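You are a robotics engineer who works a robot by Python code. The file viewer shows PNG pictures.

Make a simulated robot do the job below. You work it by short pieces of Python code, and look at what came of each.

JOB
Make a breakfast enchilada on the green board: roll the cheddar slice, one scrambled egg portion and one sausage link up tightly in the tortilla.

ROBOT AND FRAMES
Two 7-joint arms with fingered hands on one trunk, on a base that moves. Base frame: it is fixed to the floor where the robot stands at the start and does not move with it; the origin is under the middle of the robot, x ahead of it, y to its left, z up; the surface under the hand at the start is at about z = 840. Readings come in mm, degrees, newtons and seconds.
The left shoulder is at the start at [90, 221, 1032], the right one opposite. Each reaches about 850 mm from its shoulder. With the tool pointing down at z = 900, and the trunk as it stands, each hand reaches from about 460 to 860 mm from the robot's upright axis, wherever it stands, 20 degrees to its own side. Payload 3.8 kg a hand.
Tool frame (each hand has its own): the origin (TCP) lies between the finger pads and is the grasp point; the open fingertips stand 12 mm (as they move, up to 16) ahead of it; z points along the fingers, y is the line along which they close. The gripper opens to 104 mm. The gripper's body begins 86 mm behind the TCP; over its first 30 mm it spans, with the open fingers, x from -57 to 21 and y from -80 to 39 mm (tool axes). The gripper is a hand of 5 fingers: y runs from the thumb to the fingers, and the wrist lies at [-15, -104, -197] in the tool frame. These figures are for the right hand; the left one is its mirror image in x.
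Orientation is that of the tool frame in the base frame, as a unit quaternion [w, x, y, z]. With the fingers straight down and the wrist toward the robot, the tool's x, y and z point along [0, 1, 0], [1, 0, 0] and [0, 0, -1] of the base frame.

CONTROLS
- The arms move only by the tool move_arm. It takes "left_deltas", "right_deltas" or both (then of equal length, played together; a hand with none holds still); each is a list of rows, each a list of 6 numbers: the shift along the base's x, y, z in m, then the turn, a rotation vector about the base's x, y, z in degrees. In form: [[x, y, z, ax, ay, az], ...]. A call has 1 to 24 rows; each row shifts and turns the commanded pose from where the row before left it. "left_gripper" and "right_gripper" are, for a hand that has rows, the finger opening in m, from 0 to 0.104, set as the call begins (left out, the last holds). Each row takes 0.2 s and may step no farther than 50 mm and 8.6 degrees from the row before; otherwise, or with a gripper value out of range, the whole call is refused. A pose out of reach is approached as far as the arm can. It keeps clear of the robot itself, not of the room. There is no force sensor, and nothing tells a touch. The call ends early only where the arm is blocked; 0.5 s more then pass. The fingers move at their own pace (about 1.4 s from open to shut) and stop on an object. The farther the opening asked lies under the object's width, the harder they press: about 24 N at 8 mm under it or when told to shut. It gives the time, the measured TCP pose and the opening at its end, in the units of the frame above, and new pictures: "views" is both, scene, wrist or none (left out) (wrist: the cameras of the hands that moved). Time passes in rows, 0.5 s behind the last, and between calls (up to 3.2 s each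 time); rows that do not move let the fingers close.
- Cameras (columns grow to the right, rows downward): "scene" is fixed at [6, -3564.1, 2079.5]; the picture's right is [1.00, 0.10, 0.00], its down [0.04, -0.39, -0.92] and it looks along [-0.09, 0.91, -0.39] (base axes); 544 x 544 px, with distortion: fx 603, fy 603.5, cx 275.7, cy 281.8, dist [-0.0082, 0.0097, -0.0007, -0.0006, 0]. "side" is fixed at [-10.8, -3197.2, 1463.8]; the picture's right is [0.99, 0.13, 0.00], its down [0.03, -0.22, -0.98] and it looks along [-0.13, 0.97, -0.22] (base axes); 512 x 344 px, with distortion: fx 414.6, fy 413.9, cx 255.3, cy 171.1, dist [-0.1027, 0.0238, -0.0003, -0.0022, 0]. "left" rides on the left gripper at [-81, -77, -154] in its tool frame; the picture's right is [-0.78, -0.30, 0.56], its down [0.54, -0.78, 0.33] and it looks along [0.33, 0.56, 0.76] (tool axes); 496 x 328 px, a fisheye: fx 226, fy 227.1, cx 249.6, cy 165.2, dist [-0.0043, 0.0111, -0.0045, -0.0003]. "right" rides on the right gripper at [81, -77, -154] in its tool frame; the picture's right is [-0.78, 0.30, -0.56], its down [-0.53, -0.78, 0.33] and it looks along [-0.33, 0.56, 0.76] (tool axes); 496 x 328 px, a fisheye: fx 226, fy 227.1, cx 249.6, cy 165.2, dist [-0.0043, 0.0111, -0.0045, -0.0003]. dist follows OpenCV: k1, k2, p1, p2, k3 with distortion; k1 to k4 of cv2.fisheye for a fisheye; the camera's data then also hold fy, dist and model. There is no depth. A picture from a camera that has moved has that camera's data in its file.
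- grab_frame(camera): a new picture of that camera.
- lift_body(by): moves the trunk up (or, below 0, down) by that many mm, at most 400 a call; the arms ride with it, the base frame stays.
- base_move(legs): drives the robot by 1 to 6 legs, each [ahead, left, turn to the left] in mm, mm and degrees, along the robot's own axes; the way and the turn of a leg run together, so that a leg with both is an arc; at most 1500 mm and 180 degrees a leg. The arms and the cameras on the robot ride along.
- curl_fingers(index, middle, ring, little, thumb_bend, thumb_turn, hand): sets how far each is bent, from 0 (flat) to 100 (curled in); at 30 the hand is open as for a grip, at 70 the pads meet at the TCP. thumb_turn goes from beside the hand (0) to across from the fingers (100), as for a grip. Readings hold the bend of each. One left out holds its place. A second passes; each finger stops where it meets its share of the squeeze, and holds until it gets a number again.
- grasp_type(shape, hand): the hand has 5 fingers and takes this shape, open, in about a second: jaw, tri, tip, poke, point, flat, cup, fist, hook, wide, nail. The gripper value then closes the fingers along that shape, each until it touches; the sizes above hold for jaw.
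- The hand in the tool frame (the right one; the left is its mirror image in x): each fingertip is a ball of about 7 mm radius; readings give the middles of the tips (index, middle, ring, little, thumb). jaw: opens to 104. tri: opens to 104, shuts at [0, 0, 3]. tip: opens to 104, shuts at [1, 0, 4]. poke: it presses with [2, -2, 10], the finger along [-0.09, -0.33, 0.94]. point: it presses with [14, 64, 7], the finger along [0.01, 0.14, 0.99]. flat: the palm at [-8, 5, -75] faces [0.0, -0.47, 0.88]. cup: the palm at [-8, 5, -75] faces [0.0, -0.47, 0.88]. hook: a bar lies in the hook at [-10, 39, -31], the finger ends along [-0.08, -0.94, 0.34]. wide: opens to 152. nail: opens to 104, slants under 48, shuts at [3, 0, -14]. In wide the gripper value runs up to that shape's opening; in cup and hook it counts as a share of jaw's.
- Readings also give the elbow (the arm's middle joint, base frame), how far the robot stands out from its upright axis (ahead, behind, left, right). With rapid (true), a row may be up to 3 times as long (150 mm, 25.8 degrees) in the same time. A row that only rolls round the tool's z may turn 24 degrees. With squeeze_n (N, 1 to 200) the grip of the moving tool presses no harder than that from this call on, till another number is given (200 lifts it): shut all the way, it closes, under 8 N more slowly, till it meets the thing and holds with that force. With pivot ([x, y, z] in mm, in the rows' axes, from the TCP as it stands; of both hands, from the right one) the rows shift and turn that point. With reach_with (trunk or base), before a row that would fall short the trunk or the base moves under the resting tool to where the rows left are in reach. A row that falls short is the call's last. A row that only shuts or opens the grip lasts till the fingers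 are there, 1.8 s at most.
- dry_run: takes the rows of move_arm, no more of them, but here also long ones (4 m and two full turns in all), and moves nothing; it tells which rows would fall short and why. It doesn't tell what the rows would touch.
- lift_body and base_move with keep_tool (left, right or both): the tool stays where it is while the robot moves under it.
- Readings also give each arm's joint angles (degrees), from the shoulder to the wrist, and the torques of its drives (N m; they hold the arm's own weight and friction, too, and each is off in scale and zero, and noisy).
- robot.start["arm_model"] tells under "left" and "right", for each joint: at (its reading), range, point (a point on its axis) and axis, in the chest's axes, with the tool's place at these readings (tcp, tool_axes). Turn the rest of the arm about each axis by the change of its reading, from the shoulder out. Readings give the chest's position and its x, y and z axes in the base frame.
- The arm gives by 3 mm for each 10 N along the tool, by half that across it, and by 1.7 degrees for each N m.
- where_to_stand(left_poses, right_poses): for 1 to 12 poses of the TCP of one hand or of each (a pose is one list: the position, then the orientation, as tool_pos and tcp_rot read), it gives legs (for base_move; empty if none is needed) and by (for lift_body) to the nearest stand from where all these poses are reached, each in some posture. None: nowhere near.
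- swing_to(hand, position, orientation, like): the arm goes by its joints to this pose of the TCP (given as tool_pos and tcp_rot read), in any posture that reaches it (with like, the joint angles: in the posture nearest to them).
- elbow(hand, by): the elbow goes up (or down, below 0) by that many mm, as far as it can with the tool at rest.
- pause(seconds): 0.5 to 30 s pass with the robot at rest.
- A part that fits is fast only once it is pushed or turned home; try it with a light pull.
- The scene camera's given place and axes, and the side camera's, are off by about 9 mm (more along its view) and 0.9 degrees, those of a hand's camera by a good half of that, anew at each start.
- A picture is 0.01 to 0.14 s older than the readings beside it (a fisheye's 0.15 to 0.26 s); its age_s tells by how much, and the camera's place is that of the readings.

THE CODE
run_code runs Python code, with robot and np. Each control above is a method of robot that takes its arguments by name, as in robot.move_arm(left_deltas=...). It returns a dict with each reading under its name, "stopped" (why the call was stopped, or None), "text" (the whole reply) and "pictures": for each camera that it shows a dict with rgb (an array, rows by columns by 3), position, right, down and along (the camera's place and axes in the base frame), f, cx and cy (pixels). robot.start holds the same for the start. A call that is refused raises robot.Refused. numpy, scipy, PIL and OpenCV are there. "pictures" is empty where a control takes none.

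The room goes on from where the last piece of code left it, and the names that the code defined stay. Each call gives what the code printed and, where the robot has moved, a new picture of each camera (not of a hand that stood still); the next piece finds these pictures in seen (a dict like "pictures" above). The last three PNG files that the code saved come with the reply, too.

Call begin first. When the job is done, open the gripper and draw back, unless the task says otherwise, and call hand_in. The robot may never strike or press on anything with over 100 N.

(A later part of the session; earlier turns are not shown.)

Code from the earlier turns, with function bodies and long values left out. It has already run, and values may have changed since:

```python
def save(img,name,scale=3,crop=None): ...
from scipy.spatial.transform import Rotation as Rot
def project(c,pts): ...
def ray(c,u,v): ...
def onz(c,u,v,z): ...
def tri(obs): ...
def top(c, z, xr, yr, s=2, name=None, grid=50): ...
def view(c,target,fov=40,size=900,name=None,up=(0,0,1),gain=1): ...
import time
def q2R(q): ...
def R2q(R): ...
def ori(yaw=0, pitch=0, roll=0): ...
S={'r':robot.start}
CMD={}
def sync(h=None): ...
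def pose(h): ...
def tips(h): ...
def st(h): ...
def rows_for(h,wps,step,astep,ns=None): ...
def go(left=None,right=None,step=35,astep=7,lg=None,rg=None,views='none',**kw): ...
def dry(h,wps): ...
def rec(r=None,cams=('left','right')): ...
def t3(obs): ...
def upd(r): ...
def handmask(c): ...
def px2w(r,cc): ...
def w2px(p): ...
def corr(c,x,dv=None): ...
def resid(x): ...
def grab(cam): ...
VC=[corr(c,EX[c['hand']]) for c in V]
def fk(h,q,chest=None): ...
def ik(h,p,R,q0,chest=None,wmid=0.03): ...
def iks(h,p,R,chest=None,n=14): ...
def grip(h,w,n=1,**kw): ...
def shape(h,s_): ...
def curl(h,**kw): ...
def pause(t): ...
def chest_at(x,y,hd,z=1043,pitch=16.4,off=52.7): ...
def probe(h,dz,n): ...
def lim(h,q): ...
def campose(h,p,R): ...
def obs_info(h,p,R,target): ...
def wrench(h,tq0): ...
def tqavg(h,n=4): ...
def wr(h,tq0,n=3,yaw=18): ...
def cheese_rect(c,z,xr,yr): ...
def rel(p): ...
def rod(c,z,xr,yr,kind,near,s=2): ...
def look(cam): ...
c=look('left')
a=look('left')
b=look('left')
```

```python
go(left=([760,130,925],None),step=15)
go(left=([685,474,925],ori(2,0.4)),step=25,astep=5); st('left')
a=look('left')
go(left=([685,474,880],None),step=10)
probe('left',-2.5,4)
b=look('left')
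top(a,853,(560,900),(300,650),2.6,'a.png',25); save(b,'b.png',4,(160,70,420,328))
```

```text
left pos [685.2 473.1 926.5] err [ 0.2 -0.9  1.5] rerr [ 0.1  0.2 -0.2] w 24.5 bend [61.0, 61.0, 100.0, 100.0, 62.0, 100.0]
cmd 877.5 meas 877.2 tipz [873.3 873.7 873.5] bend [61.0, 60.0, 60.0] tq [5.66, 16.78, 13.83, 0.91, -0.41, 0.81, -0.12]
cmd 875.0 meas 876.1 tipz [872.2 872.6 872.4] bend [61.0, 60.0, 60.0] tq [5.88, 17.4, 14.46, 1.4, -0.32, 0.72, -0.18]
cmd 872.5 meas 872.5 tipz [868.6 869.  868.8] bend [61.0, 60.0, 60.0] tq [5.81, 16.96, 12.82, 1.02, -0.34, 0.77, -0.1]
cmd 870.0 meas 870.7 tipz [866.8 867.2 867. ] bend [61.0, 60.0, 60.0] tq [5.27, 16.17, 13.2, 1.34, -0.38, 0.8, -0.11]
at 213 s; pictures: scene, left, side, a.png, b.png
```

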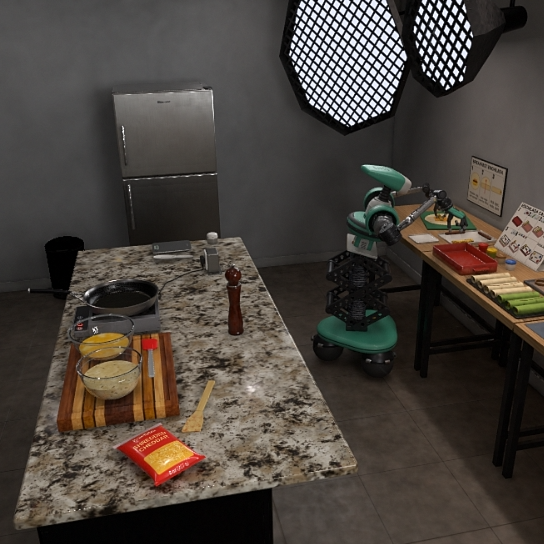

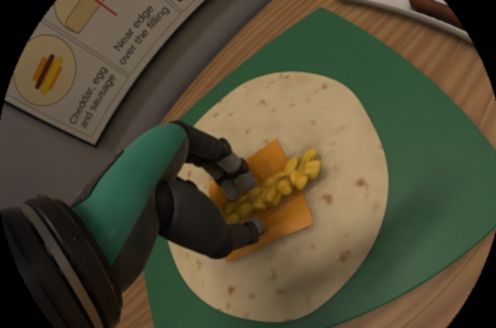

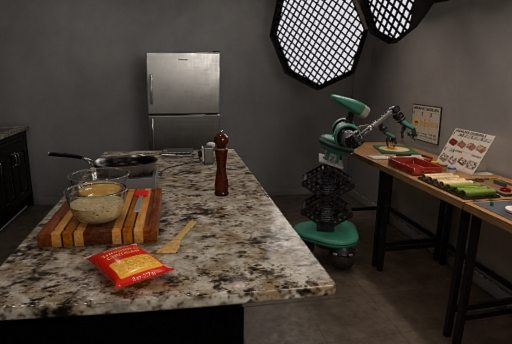

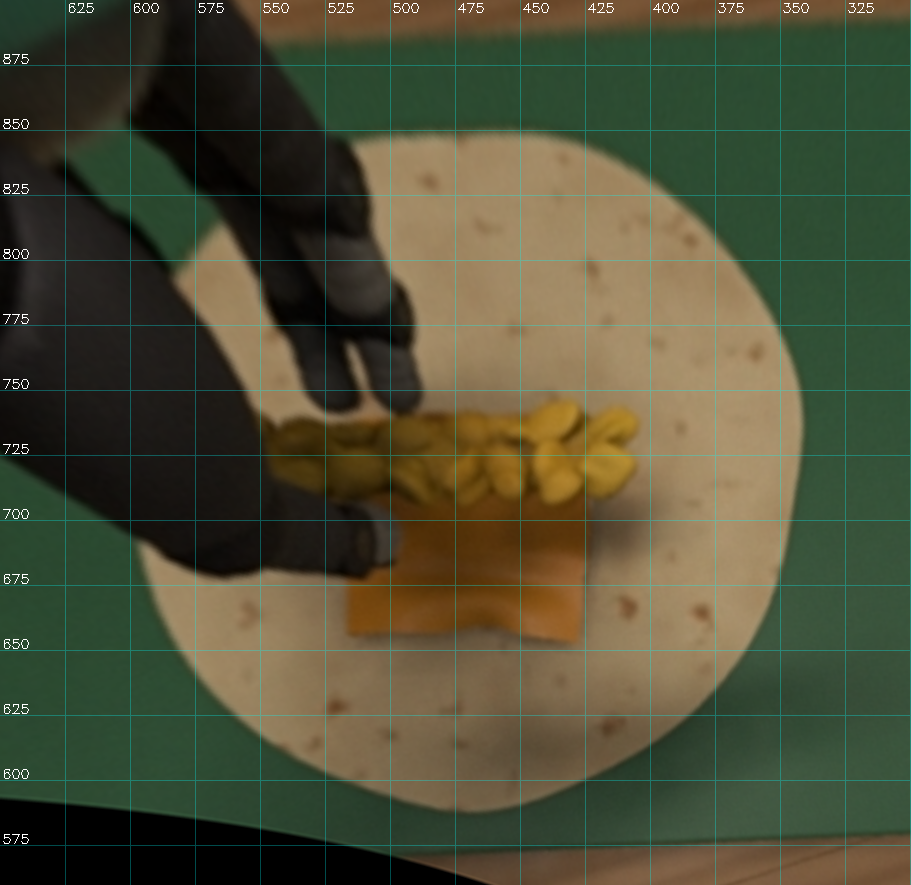

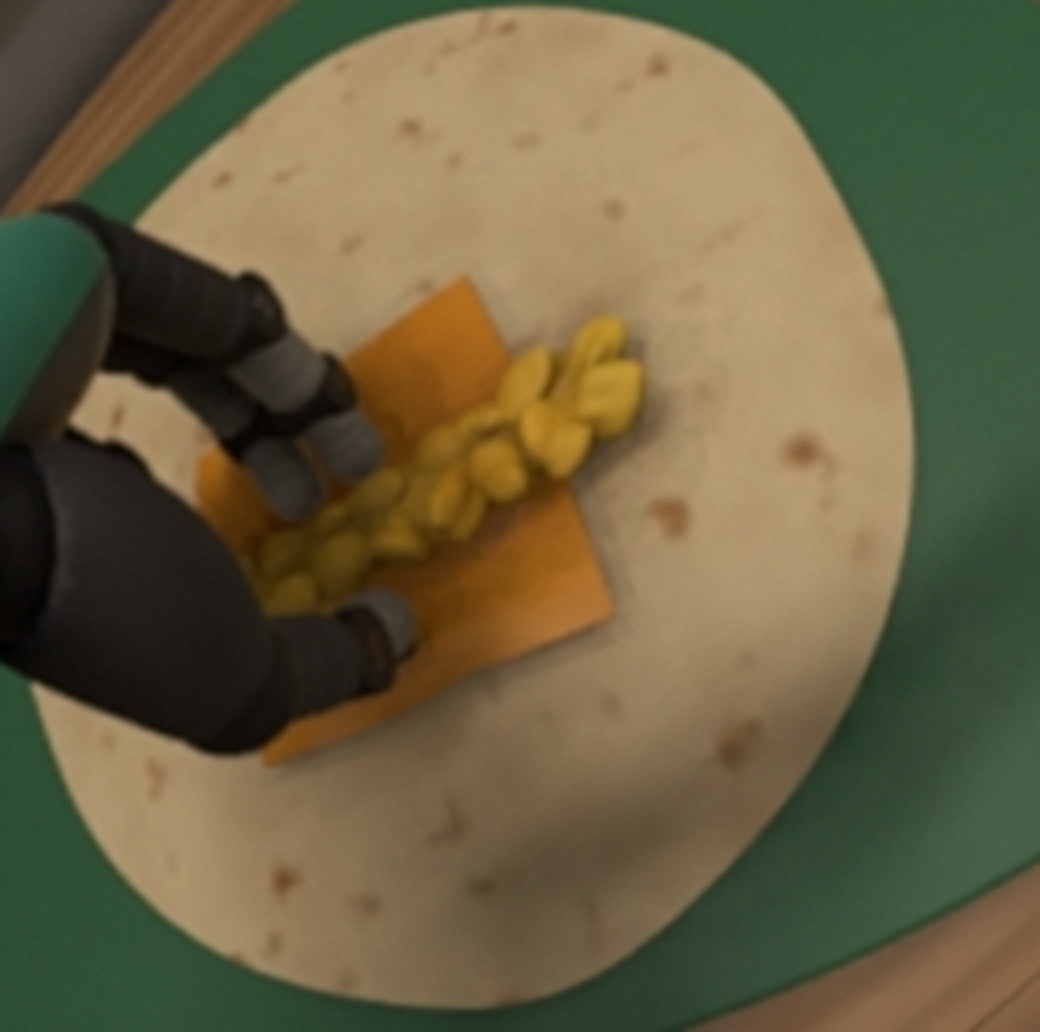

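```python
go(left=([684,474,869],None)); grip('left',42); st('left')
go(left=([684,474,925],None),step=12)
go(left=([680,520,930],None))
a=look('left'); print(rod(a,863,(560,900),(300,650),'egg',(685,474)))
top(a,860,(560,900),(300,650),2.6,'a.png',25)
go(left=([760,170,925],ori(-73,0.4)),step=30,astep=6); b=look('left'); print(rod(b,853.7,(660,960),(20,260),'s',(745,175)))
go(left=([743,173,895],None),step=15); c=look('left'); print(rod(c,853.7,(660,960),(20,260),'s',(745,175)))
top(c,853.7,(620,900),(60,260),3.5,'b.png',25); top(VC[3],853.7,(620,900),(60,260),3.5,'c.png',25)
```

```text
left pos [686.8 471.4 869.3] err [ 2.8 -2.6  0.3] rerr [-0.   0.2 -0.2] w 42.3 bend [54.0, 54.0, 95.0, 96.0, 53.0, 100.0]
(array([688.6, 470.7], dtype=float32), np.float32(91.33221), np.float32(143.90297), np.float32(32.456345))
(array([729.8, 170.7], dtype=float32), np.float32(17.198547), np.float32(114.884514), np.float32(20.129223))
(array([732.7, 170.7], dtype=float32), np.float32(16.69925), np.float32(122.841194), np.float32(20.880613))
at 222 s; pictures: scene, left, side, a.png, b.png, c.png
```

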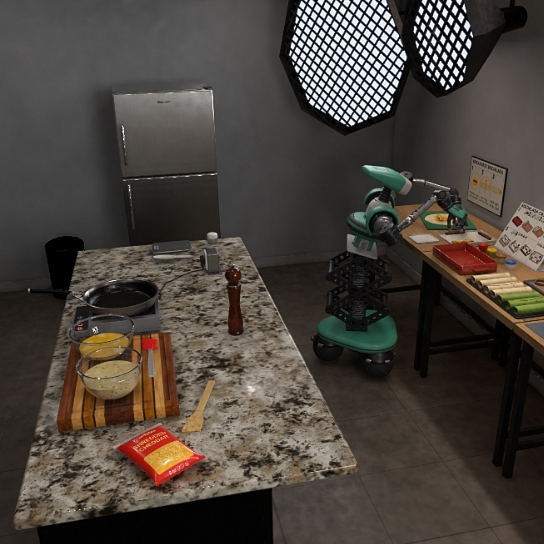

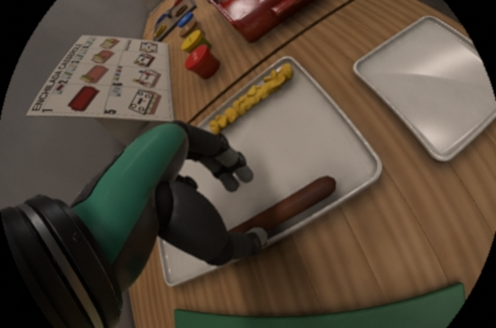

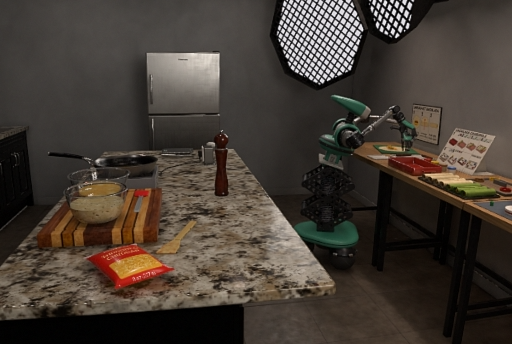

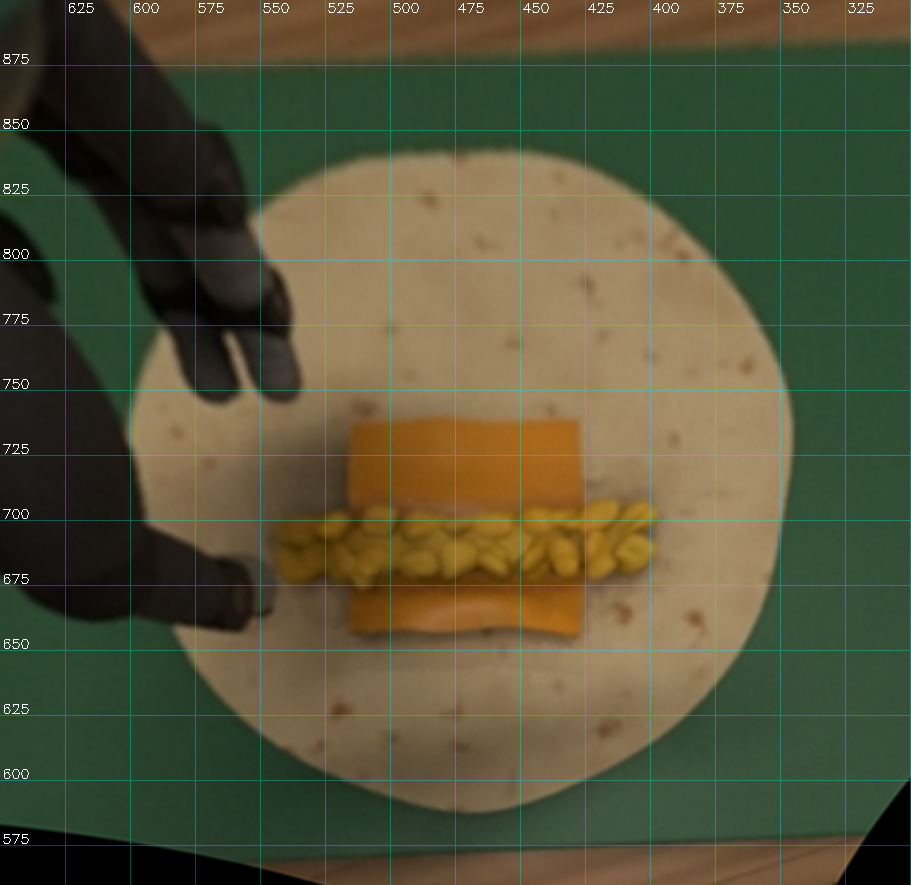

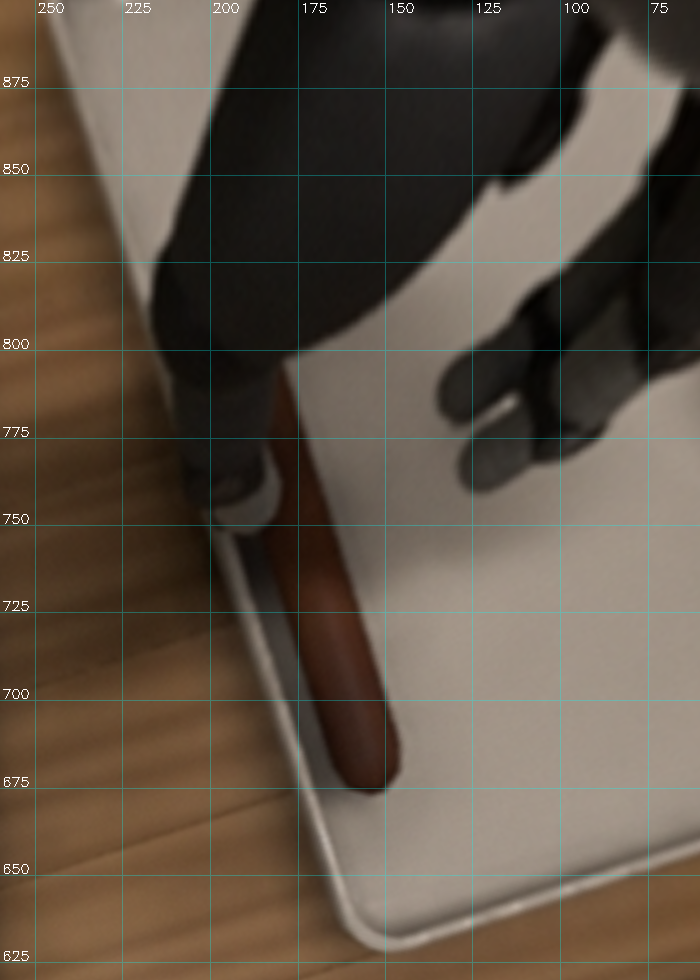

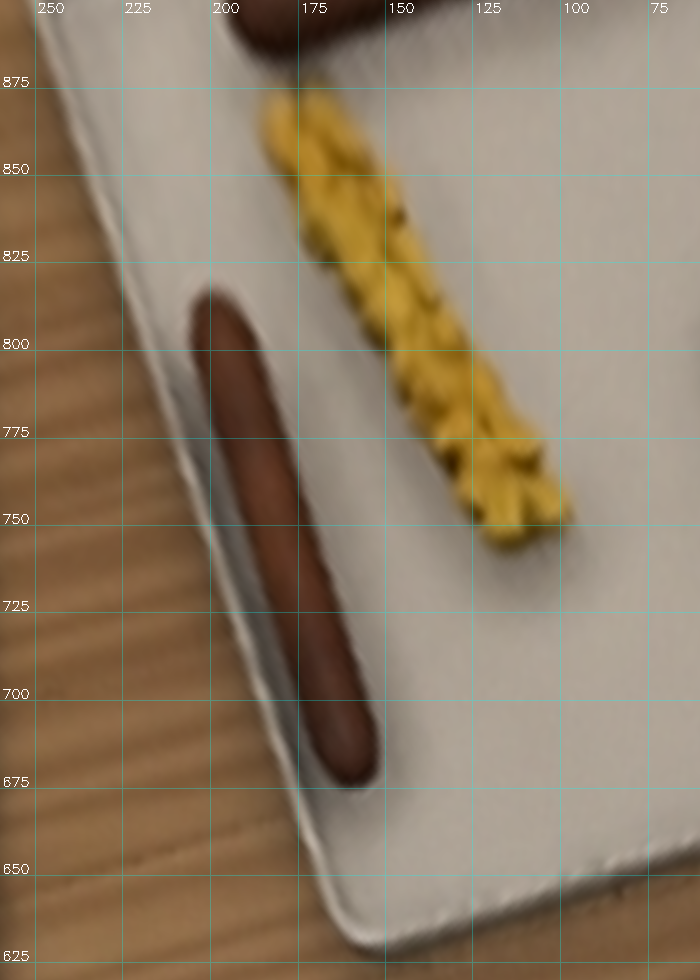

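```python
d=np.array([np.cos(np.radians(-73.3)),np.sin(np.radians(-73.3)),0]); s0=np.array([742.5,174,0])
grip('left',34)
go(left=(s0+4*d+[0,0,875],ori(-73.3,0.4)),step=10)
probe('left',-3.5,2)
go(left=(s0+21*d+[0,0,868],None),step=3); st('left')
c=look('left'); print(rod(c,853.7,(660,960),(20,260),'s',(745,175))); print(tips('left')[[0,1,4]])
top(c,853.7,(620,900),(60,260),3.5,'b.png',25)
```

```text
cmd 871.5 meas 871.1 tipz [867.  867.3 868.6] bend [57.0, 57.0, 56.0] tq [11.52, 4.66, 13.35, -2.84, 0.28, 0.46, -0.11]
cmd 868.0 meas 867.0 tipz [862.9 863.2 864.5] bend [57.0, 57.0, 56.0] tq [12.19, 4.53, 12.82, -2.44, 0.24, 0.52, -0.1]
left pos [749.6 153.4 869.2] err [ 1.1 -0.5  1.2] rerr [ 0.2  0.1 -0. ] w 36.1 bend [57.0, 57.0, 95.0, 96.0, 56.0, 100.0]
(array([720.9, 154.1], dtype=float32), np.float32(13.650436), np.float32(92.11529), np.float32(20.316578))
[[748.5 127.9 865. ]
 [764.9 133.7 865.3]
 [743.4 177.5 866.6]]
at 227 s; pictures: scene, left, side, b.png
```

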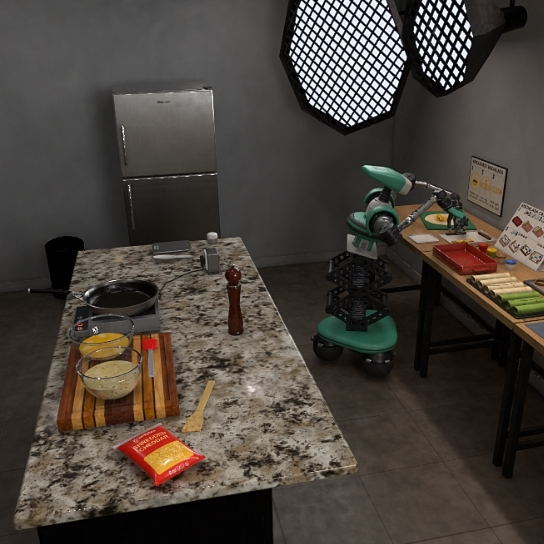

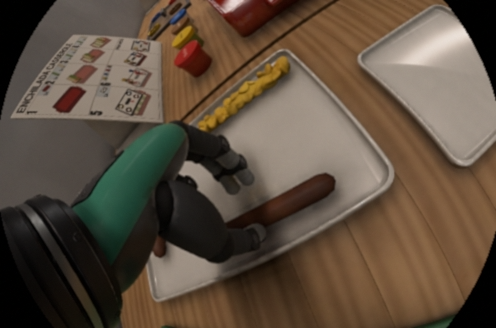

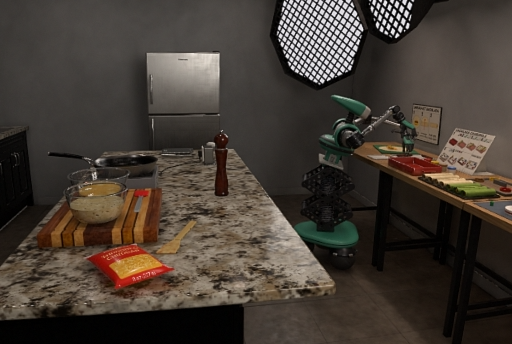

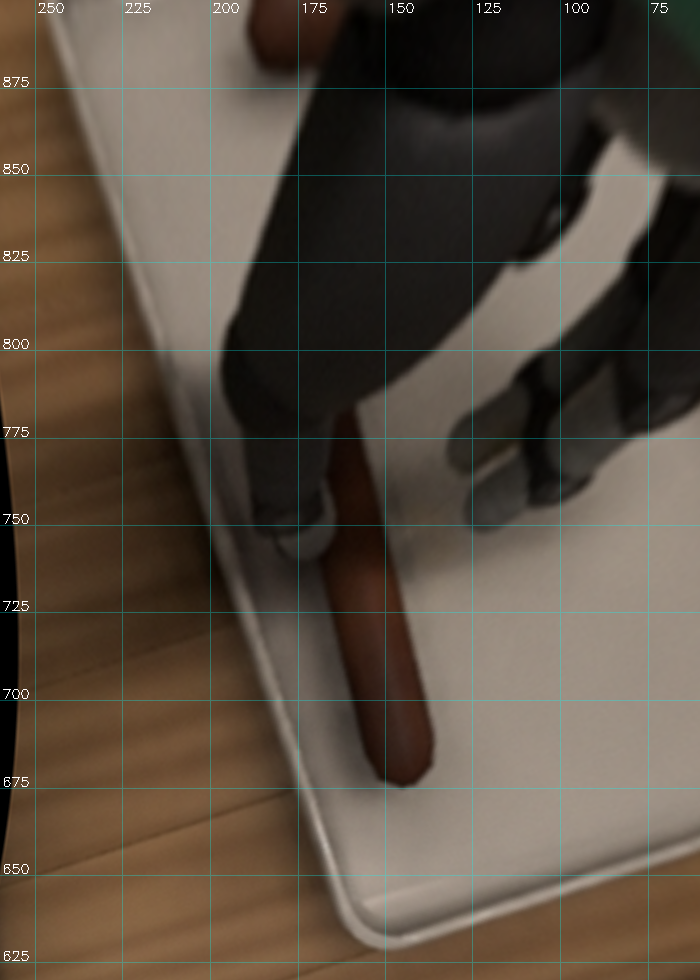

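```python
go(left=(s0+28*d+[-2,0,868],None),step=3)
go(left=(s0+21*d+[-2,0,868],None),step=4)
c=look('left'); r_=rod(c,853.7,(660,960),(20,260),'s',(745,175)); print(r_); print(tips('left')[[0,1,4]])
probe('left',-3.5,3); st('left')
c=look('left'); r_=rod(c,853.7,(660,960),(20,260),'s',(745,175)); print(r_)
top(c,853.7,(620,900),(60,260),3.5,'b.png',25)
```

```text
(array([721.1, 146.2], dtype=float32), np.float32(12.528809), np.float32(89.755005), np.float32(20.49992))
[[746.9 126.2 863. ]
 [763.3 132.  863.3]
 [741.8 175.8 864.6]]
cmd 864.5 meas 863.7 tipz [859.6 859.9 861.2] bend [57.0, 57.0, 56.0] tq [12.29, 3.76, 12.76, -2.38, 0.2, 0.56, -0.15]
cmd 861.0 meas 860.5 tipz [856.4 856.7 858. ] bend [57.0, 57.0, 56.0] tq [11.93, 4.0, 12.88, -2.3, 0.17, 0.51, -0.14]
cmd 857.5 meas 857.6 tipz [853.5 853.8 855.1] bend [57.0, 57.0, 56.0] tq [12.23, 3.96, 12.83, -2.28, 0.18, 0.53, -0.08]
left pos [749.2 152.3 857.6] err [ 2.7 -1.6  0.1] rerr [ 0.2  0.1 -0. ] w 36.1 bend [57.0, 57.0, 95.0, 96.0, 56.0, 100.0]
(array([711.9, 143.5], dtype=float32), np.float32(11.920731), np.float32(70.27336), np.float32(21.041782))
at 232 s; pictures: scene, left, side, b.png
```

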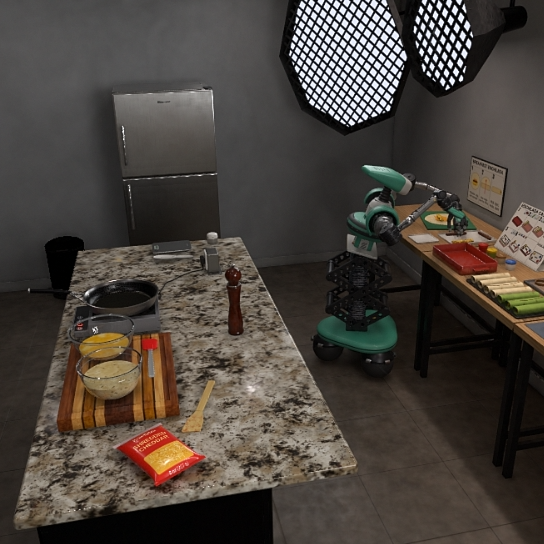

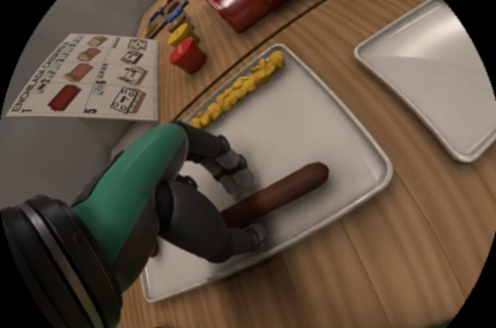

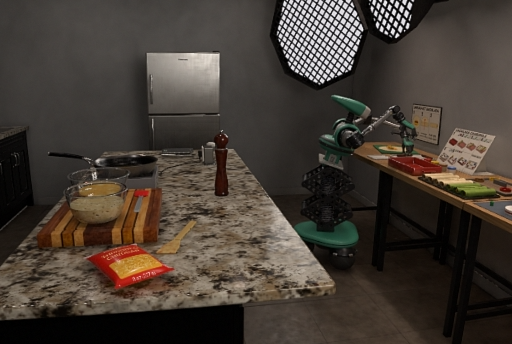

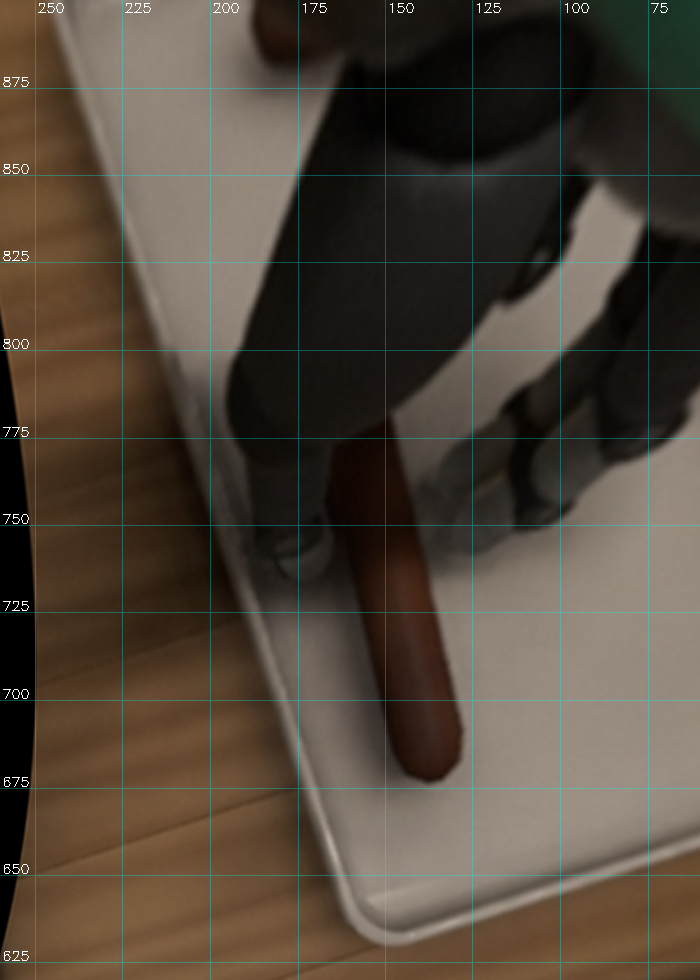

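```python
grip('left',0,squeeze_n=4); pause(1); st('left')
p=CMD['left'][0].copy()
go(left=(p+[0,0,25],None),step=8); st('left'); a=look('left')
save(a,'a.png',4,(160,90,400,328))
ok=15<S['r']['left_grip_width']<24
if ok:
    go(left=(p+[0,0,65],None),step=15)
    go(left=([731,475,922],ori(2,0.4)),step=25,astep=5); st('left')
    go(left=([731,475,880],None),step=10)
    probe('left',-3,3)
    b=look('left'); top(b,864,(560,900),(300,650),2.6,'b.png',25)
```

```text
left pos [749.1 152.2 857.9] err [ 2.6 -1.7  0.4] rerr [ 0.2  0.1 -0. ] w 17.1 bend [64.0, 64.0, 99.0, 100.0, 63.0, 100.0]
left pos [747.5 150.7 882.7] err [ 1.  -3.2  0.2] rerr [ 0.2 -0.  -0. ] w 17.1 bend [65.0, 64.0, 99.0, 100.0, 63.0, 100.0]
left pos [730.3 474.5 921.7] err [-0.7 -0.5 -0.3] rerr [ 0.4  0.  -0.1] w 16.2 bend [65.0, 65.0, 100.0, 100.0, 63.0, 100.0]
cmd 877.0 meas 876.7 tipz [873.5 874.3 872.6] bend [65.0, 65.0, 63.0] tq [7.74, 15.94, 14.35, -0.89, -0.37, 0.69, -0.16]
cmd 874.0 meas 874.4 tipz [871.1 872.1 870.3] bend [65.0, 65.0, 63.0] tq [7.04, 16.0, 14.23, -0.47, -0.33, 0.79, -0.1]
cmd 871.0 meas 871.1 tipz [867.9 868.7 867. ] bend [65.0, 65.0, 63.0] tq [7.54, 16.87, 14.36, -0.53, -0.36, 0.81, -0.05]
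at 244 s; pictures: scene, left, side, a.png, b.png
```

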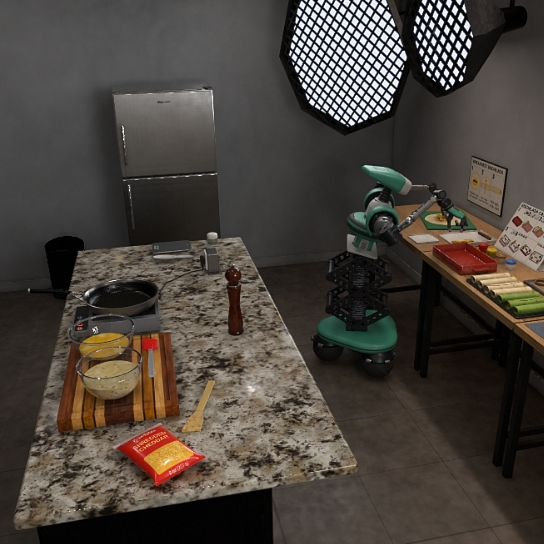

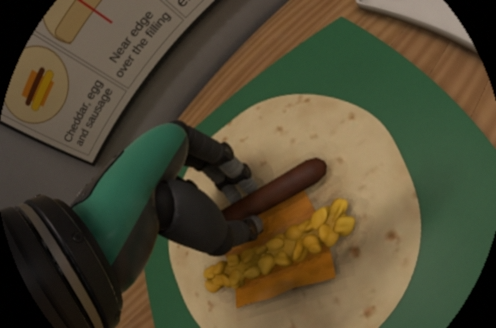

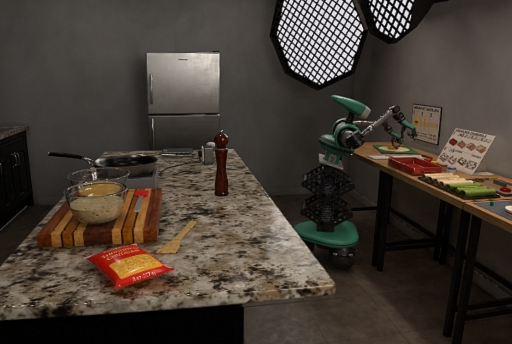

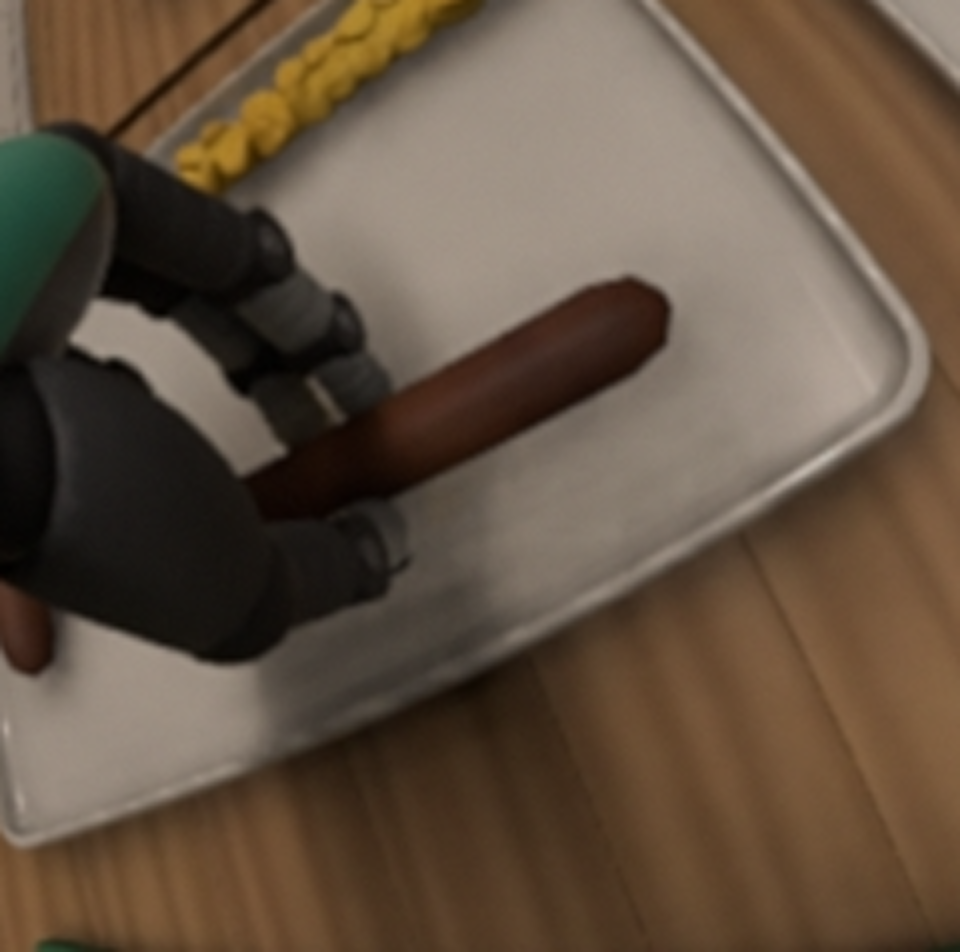

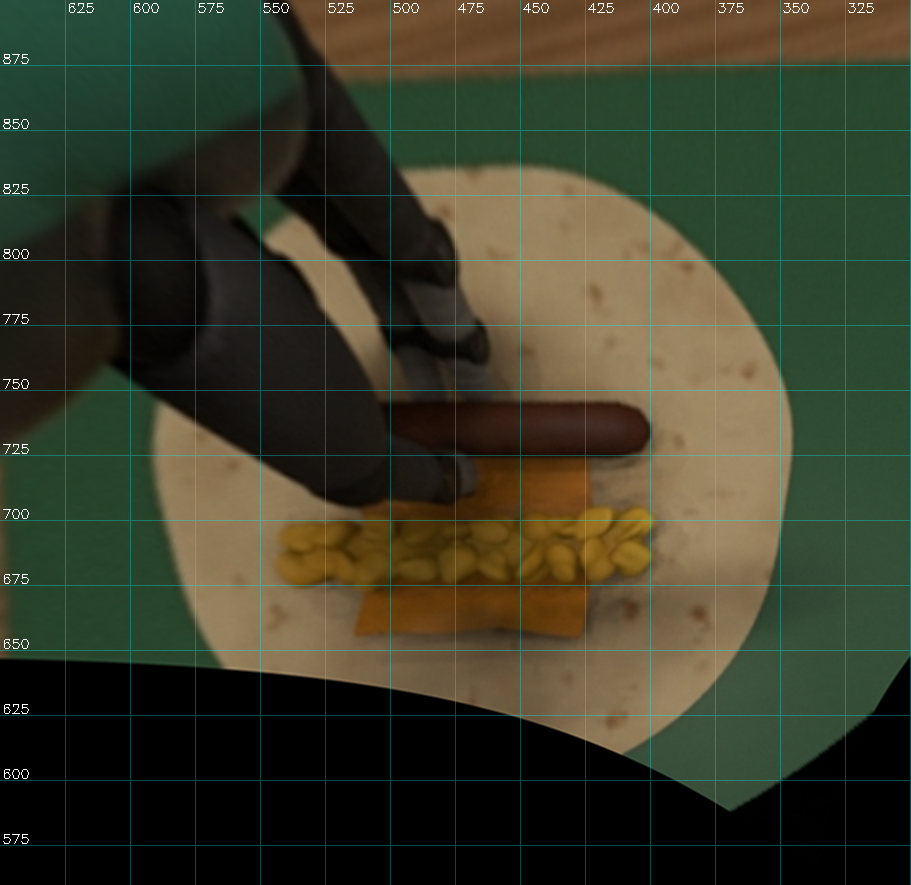

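```python
go(left=([726,475,868.5],ori(3.5,0.4)))
grip('left',25); st('left')
go(left=([726,475,895],None),step=7)
a=look('left'); top(a,864,(560,900),(300,650),2.6,'a.png',25)
print(rod(a,864,(560,900),(300,650),'s',(730,474)))
```

```text
left pos [726.4 474.6 868.1] err [ 0.4 -0.4 -0.4] rerr [ 0.3  0.1 -0. ] w 24.7 bend [60.0, 60.0, 95.0, 96.0, 61.0, 100.0]
(array([729.8, 458.6], dtype=float32), np.float32(91.54815), np.float32(113.35052), np.float32(18.128504))
at 249 s; pictures: scene, left, side, a.png
```

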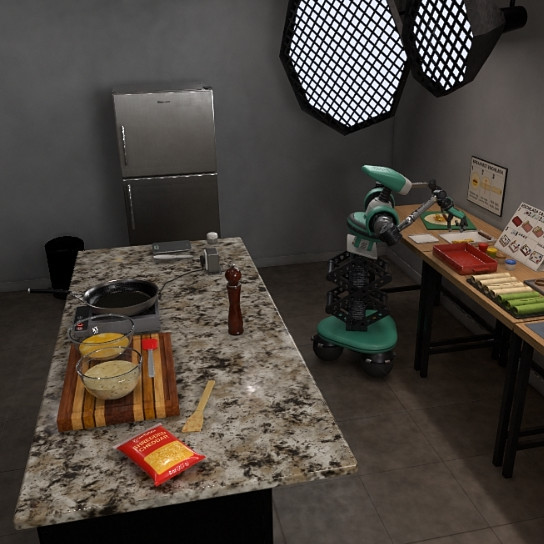

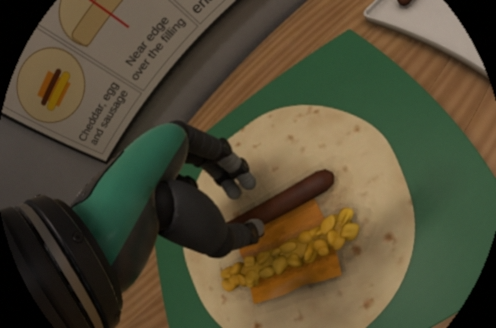

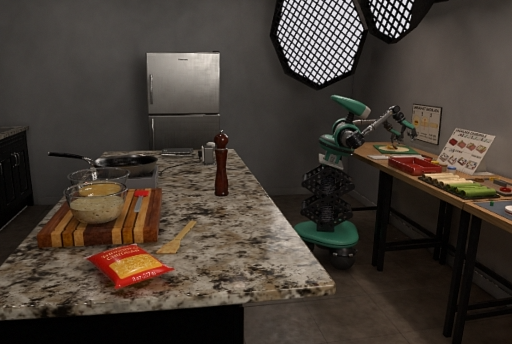

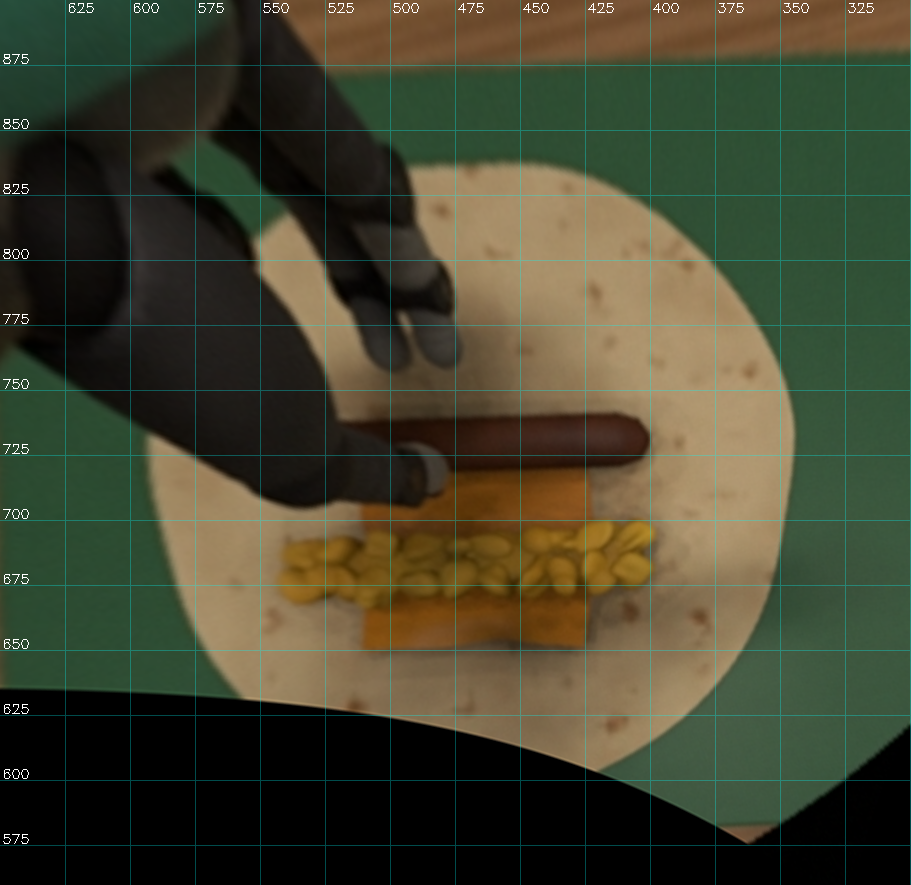

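```python
grip('left',85)
go(left=([704,473,895],ori(2,-6)),step=15)
go(left=([704,473,875],None),step=7); print(tips('left')[[0,1,4]])
go(left=([674,472,875],None),step=3); print(tips('left')[[0,1,4]])
go(left=([682,472,877],None),step=4)
go(left=([682,472,910],None),step=10)
go(left=([670,525,925],ori(2,0)),step=25)
a=look('left'); top(a,863,(560,900),(300,650),2.6,'a.png',25)
print(rod(a,864,(560,900),(300,650),'s',(730,474)),rod(a,863,(560,900),(300,650),'egg',(685,474)))
```

```text
[[753.3 464.5 864.8]
 [752.  483.  865.4]
 [654.3 470.4 874.5]]
[[724.2 463.3 865.7]
 [723.9 481.2 866.8]
 [624.5 468.6 876.7]]
(array([713.8, 468. ], dtype=float32), np.float32(90.0), np.float32(135.0), np.float32(18.5)) (array([677.9, 468.5], dtype=float32), np.float32(90.682076), np.float32(142.19824), np.float32(32.00965))
at 258 s; pictures: scene, left, side, a.png
```

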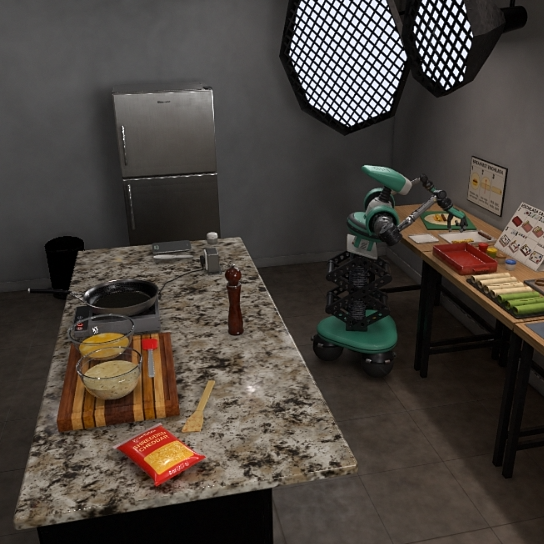

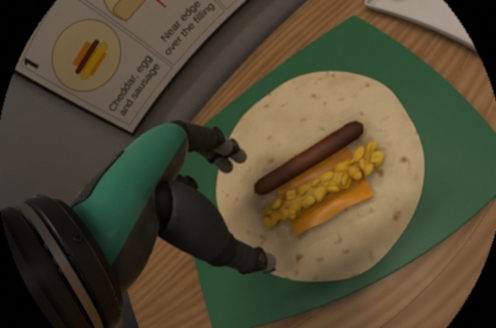

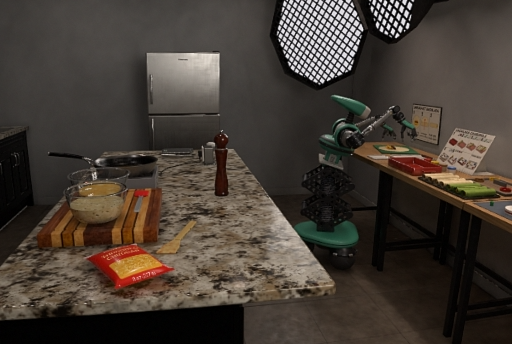

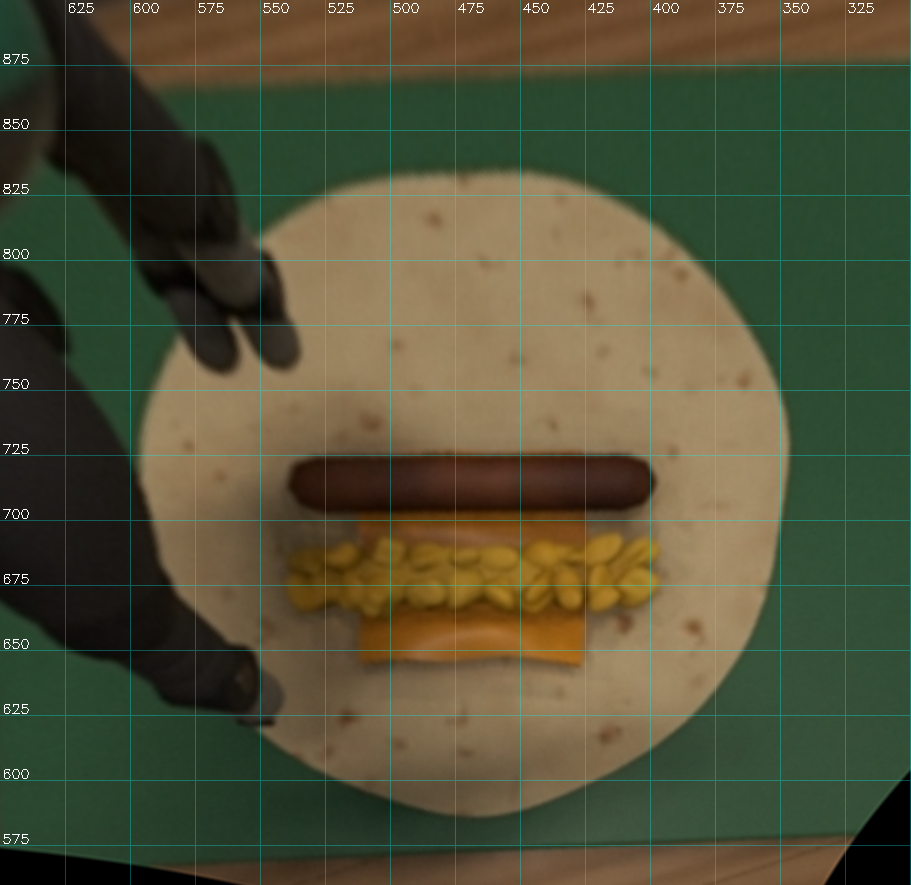

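```python
def handpts(h,p,R):
    sx=1 if h=='right' else -1
    pts=np.array([[0,0,-12,12],[20,35,-30,12],[-50,35,-40,12],[20,-45,-50,12],[-50,0,-60,15],[-15,-20,-100,45],[-15,-60,-150,45],[-15,-104,-197,55],[81,-77,-154,35]],float)
    return np.array(p)+R.apply(pts[:,:3]*[sx,1,1]),pts[:,3]
def find_obs(h,campos,target,ch,q0,pix=(150,165),zmin=880,n=0):
    sx=1 if h=='right' else -1; out=[]
    for px in ([90,130,170,210] if h=='right' else [406,366,326,286]):
      for py in (110,165,220):
        c=campose(h,[0,0,0],Rot.identity()); dt=ray(c,px,py); dw=np.array(target,float)-campos; dw/=np.linalg.norm(dw)
        Ra,_=Rot.align_vectors([dw],[dt])
        for ang in range(0,360,15):
            R=Rot.from_rotvec(dw*np.radians(ang))*Ra; p=np.array(campos)-R.apply([81*sx,-77,-154])
            pts,rad=handpts(h,p,R)
            if (pts[:,2]-rad).min()<zmin: continue
            q,e=ik(h,p,R,q0,ch)
            if e<1 and fk(h,q,ch)[2][3][2]>930: out.append((lim(h,q),px,py,p,R,q))
    out.sort(key=lambda t:-t[0]); return out
ch=chest_at(100,130,0)
t=time.time()
O=find_obs('right',np.array([630,190,925.]),[640,470,865],ch,np.array([0,110,25,80,105,-60,0.]))
print(time.time()-t,len(O))
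for o in O[:12]: print(round(o[0]),o[1],o[2],o[3],np.round(o[5]),o[4].as_matrix().T.round(2).tolist())
for p,R in [([585,470,862],ori(2,10)),([565,470,862],ori(2,30)),([630,470,920],ori(2,-10)),([690,470,885],ori(2,-50)),([760,470,885],ori(2,-50))]:
    q,e=ik('left',np.array(p,float),R,np.array([0,110,25,80,105,-60,0.]),ch); print('  ',p,np.round(q),round(e,1),fk('left',q,ch)[2][3])
```

```text
14.694831132888794 0
   [585, 470, 862] [-10.  68.  35. 136.  54. -70.  36.] 0.0 [171.1 628.1 937.3]
   [565, 470, 862] [-22.  44.  41. 144.  43. -50.  22.] 15.1 [ 88.6 569.6 864.8]
   [630, 470, 920] [ -7. 111.  31. 110.  95. -66.  35.] 0.0 [ 261.2  618.8 1129.3]
   [690, 470, 885] [ -58.  147.   64.   41.  113. -101.    7.] 0.0 [ 444.1  487.8 1089.2]
   [760, 470, 885] [-66. 147.  87.  38.  93. -98.   8.] 41.7 [ 449.6  485.2 1065.3]
at 258 s; pictures: none, as the robot has not moved
```

```python
ch=chest_at(120,130,0)
q0=np.array(S['r']['right_joint angles']); print(q0)
for campos in ([630,170,945],[680,170,945]):
  for yaw in (45,60,75):
    for pitch,roll in ((45,0),(55,0),(45,-20),(30,-30)):
        R=ori(yaw,pitch,roll); p=np.array(campos)-R.apply([81,-77,-154]); c=campose('right',p,R)
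        pts,rad=handpts('right',p,R); q,e=ik('right',p,R,q0,ch)
        print(campos,yaw,pitch,roll,'tcp',np.round(p),'zmin %.0f'%(pts[:,2]-rad).min(),'pix',np.round(project(c,[campos[0]+10,470,865])),np.round(q),round(e,1),'elb',np.round(fk('right',q,ch)[2][3]))
```

```text
[  4.5  92.5  50.2 110.5  92.2 -90.7  22.5]
[630, 170, 945] 45 45 0 tcp [803. 228. 891.] zmin 882 pix [28. 61.] [-66. 147.  70.  96. 156.  17. -57.] 35.8 elb [ 470. -227. 1056.]
[630, 170, 945] 45 55 0 tcp [808. 233. 920.] zmin 893 pix [ 8. 91.] [-66. 147.  70.  96. 137.  22. -40.] 36.5 elb [ 470. -227. 1056.]
[630, 170, 945] 45 45 -20 tcp [812. 219. 922.] zmin 906 pix [54. -2.] [-66. 147.  73.  96. 164.  18. -86.] 29.3 elb [ 470. -226. 1058.]
[630, 170, 945] 45 30 -30 tcp [815. 188. 903.] zmin 899 pix [104. -74.] [-66. 147.  77.  98.  24. -27.  47.] 28.6 elb [ 470. -226. 1060.]
[630, 170, 945] 60 45 0 tcp [782. 271. 891.] zmin 882 pix [81. 86.] [-66. 147.  70.  96. 118.   9. -23.] 58.8 elb [ 470. -227. 1057.]
[630, 170, 945] 60 55 0 tcp [785. 277. 920.] zmin 893 pix [ 59. 119.] [-66. 147.  71.  96. 108.  15. -13.] 59.3 elb [ 470. -227. 1057.]
[630, 170, 945] 60 45 -20 tcp [794. 264. 922.] zmin 906 pix [92. 42.] [-66. 147.  74.  96. 132.   8. -56.] 51.2 elb [ 470. -226. 1059.]
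[630, 170, 945] 60 30 -30 tcp [804. 236. 903.] zmin 899 pix [137. -26.] [-66. 147.  76.  96.  29. -12.  37.] 46.8 elb [ 470. -226. 1060.]
[630, 170, 945] 75 45 0 tcp [751. 307. 891.] zmin 882 pix [131. 115.] [-66. 147.  71.  97.  64.   9.  27.] 79.7 elb [ 470. -227. 1057.]
[630, 170, 945] 75 55 0 tcp [752. 314. 920.] zmin 893 pix [109. 149.] [-66. 147.  72.  97.  76.  15.  17.] 80.1 elb [ 470. -227. 1057.]
[630, 170, 945] 75 45 -20 tcp [764. 303. 922.] zmin 906 pix [128.  87.] [-66. 147.  75.  97.  60.   8.  13.] 72.4 elb [ 470. -226. 1059.]
[630, 170, 945] 75 30 -30 tcp [781. 278. 903.] zmin 899 pix [166.  24.] [-66. 147.  76.  97.  78.  -3. -15.] 66.6 elb [ 470. -226. 1060.]
[680, 170, 945] 45 45 0 tcp [853. 228. 891.] zmin 882 pix [28. 61.] [-66. 147.  70.  91. 147.  13. -49.] 64.7 elb [ 470. -227. 1057.]
[680, 170, 945] 45 55 0 tcp [858. 233. 920.] zmin 893 pix [ 8. 91.] [-66. 147.  70.  90. 131.  18. -33.] 65.2 elb [ 470. -227. 1057.]
[680, 170, 945] 45 45 -20 tcp [862. 219. 922.] zmin 906 pix [54. -2.] [-66. 147.  74.  90. 158.  13. -79.] 57.6 elb [ 470. -226. 1058.]
[680, 170, 945] 45 30 -30 tcp [865. 188. 903.] zmin 899 pix [104. -74.] [-66. 147.  76.  91.  22. -18.  48.] 53.8 elb [ 470. -226. 1059.]
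[680, 170, 945] 60 45 0 tcp [832. 271. 891.] zmin 882 pix [81. 86.] [-66. 147.  71.  92. 106.   8. -11.] 87.2 elb [ 470. -227. 1057.]
[680, 170, 945] 60 55 0 tcp [835. 277. 920.] zmin 893 pix [ 59. 119.] [-66. 147.  71.  91. 102.  14.  -6.] 87.6 elb [ 470. -227. 1057.]
[680, 170, 945] 60 45 -20 tcp [844. 264. 922.] zmin 906 pix [92. 42.] [-66. 147.  74.  91. 110.   7. -34.] 80.1 elb [ 470. -226. 1059.]
[680, 170, 945] 60 30 -30 tcp [854. 236. 903.] zmin 899 pix [137. -26.] [-66. 147.  75.  91.  27.  -7.  39.] 74.3 elb [ 470. -226. 1059.]
[680, 170, 945] 75 45 0 tcp [801. 307. 891.] zmin 882 pix [131. 115.] [-66. 147.  71.  93.  59.  10.  33.] 106.1 elb [ 470. -227. 1057.]
[680, 170, 945] 75 55 0 tcp [802. 314. 920.] zmin 893 pix [109. 149.] [-66. 147.  72.  93.  72.  14.  22.] 106.4 elb [ 470. -227. 1058.]
[680, 170, 945] 75 45 -20 tcp [814. 303. 922.] zmin 906 pix [128.  87.] [-66. 147.  75.  93.  54.   9.  19.] 99.5 elb [ 470. -226. 1059.]
[680, 170, 945] 75 30 -30 tcp [831. 278. 903.] zmin 899 pix [166.  24.] [-66. 147.  75.  92. 142.  -2. -80.] 93.7 elb [ 470. -226. 1059.]
at 258 s; pictures: none, as the robot has not moved
```

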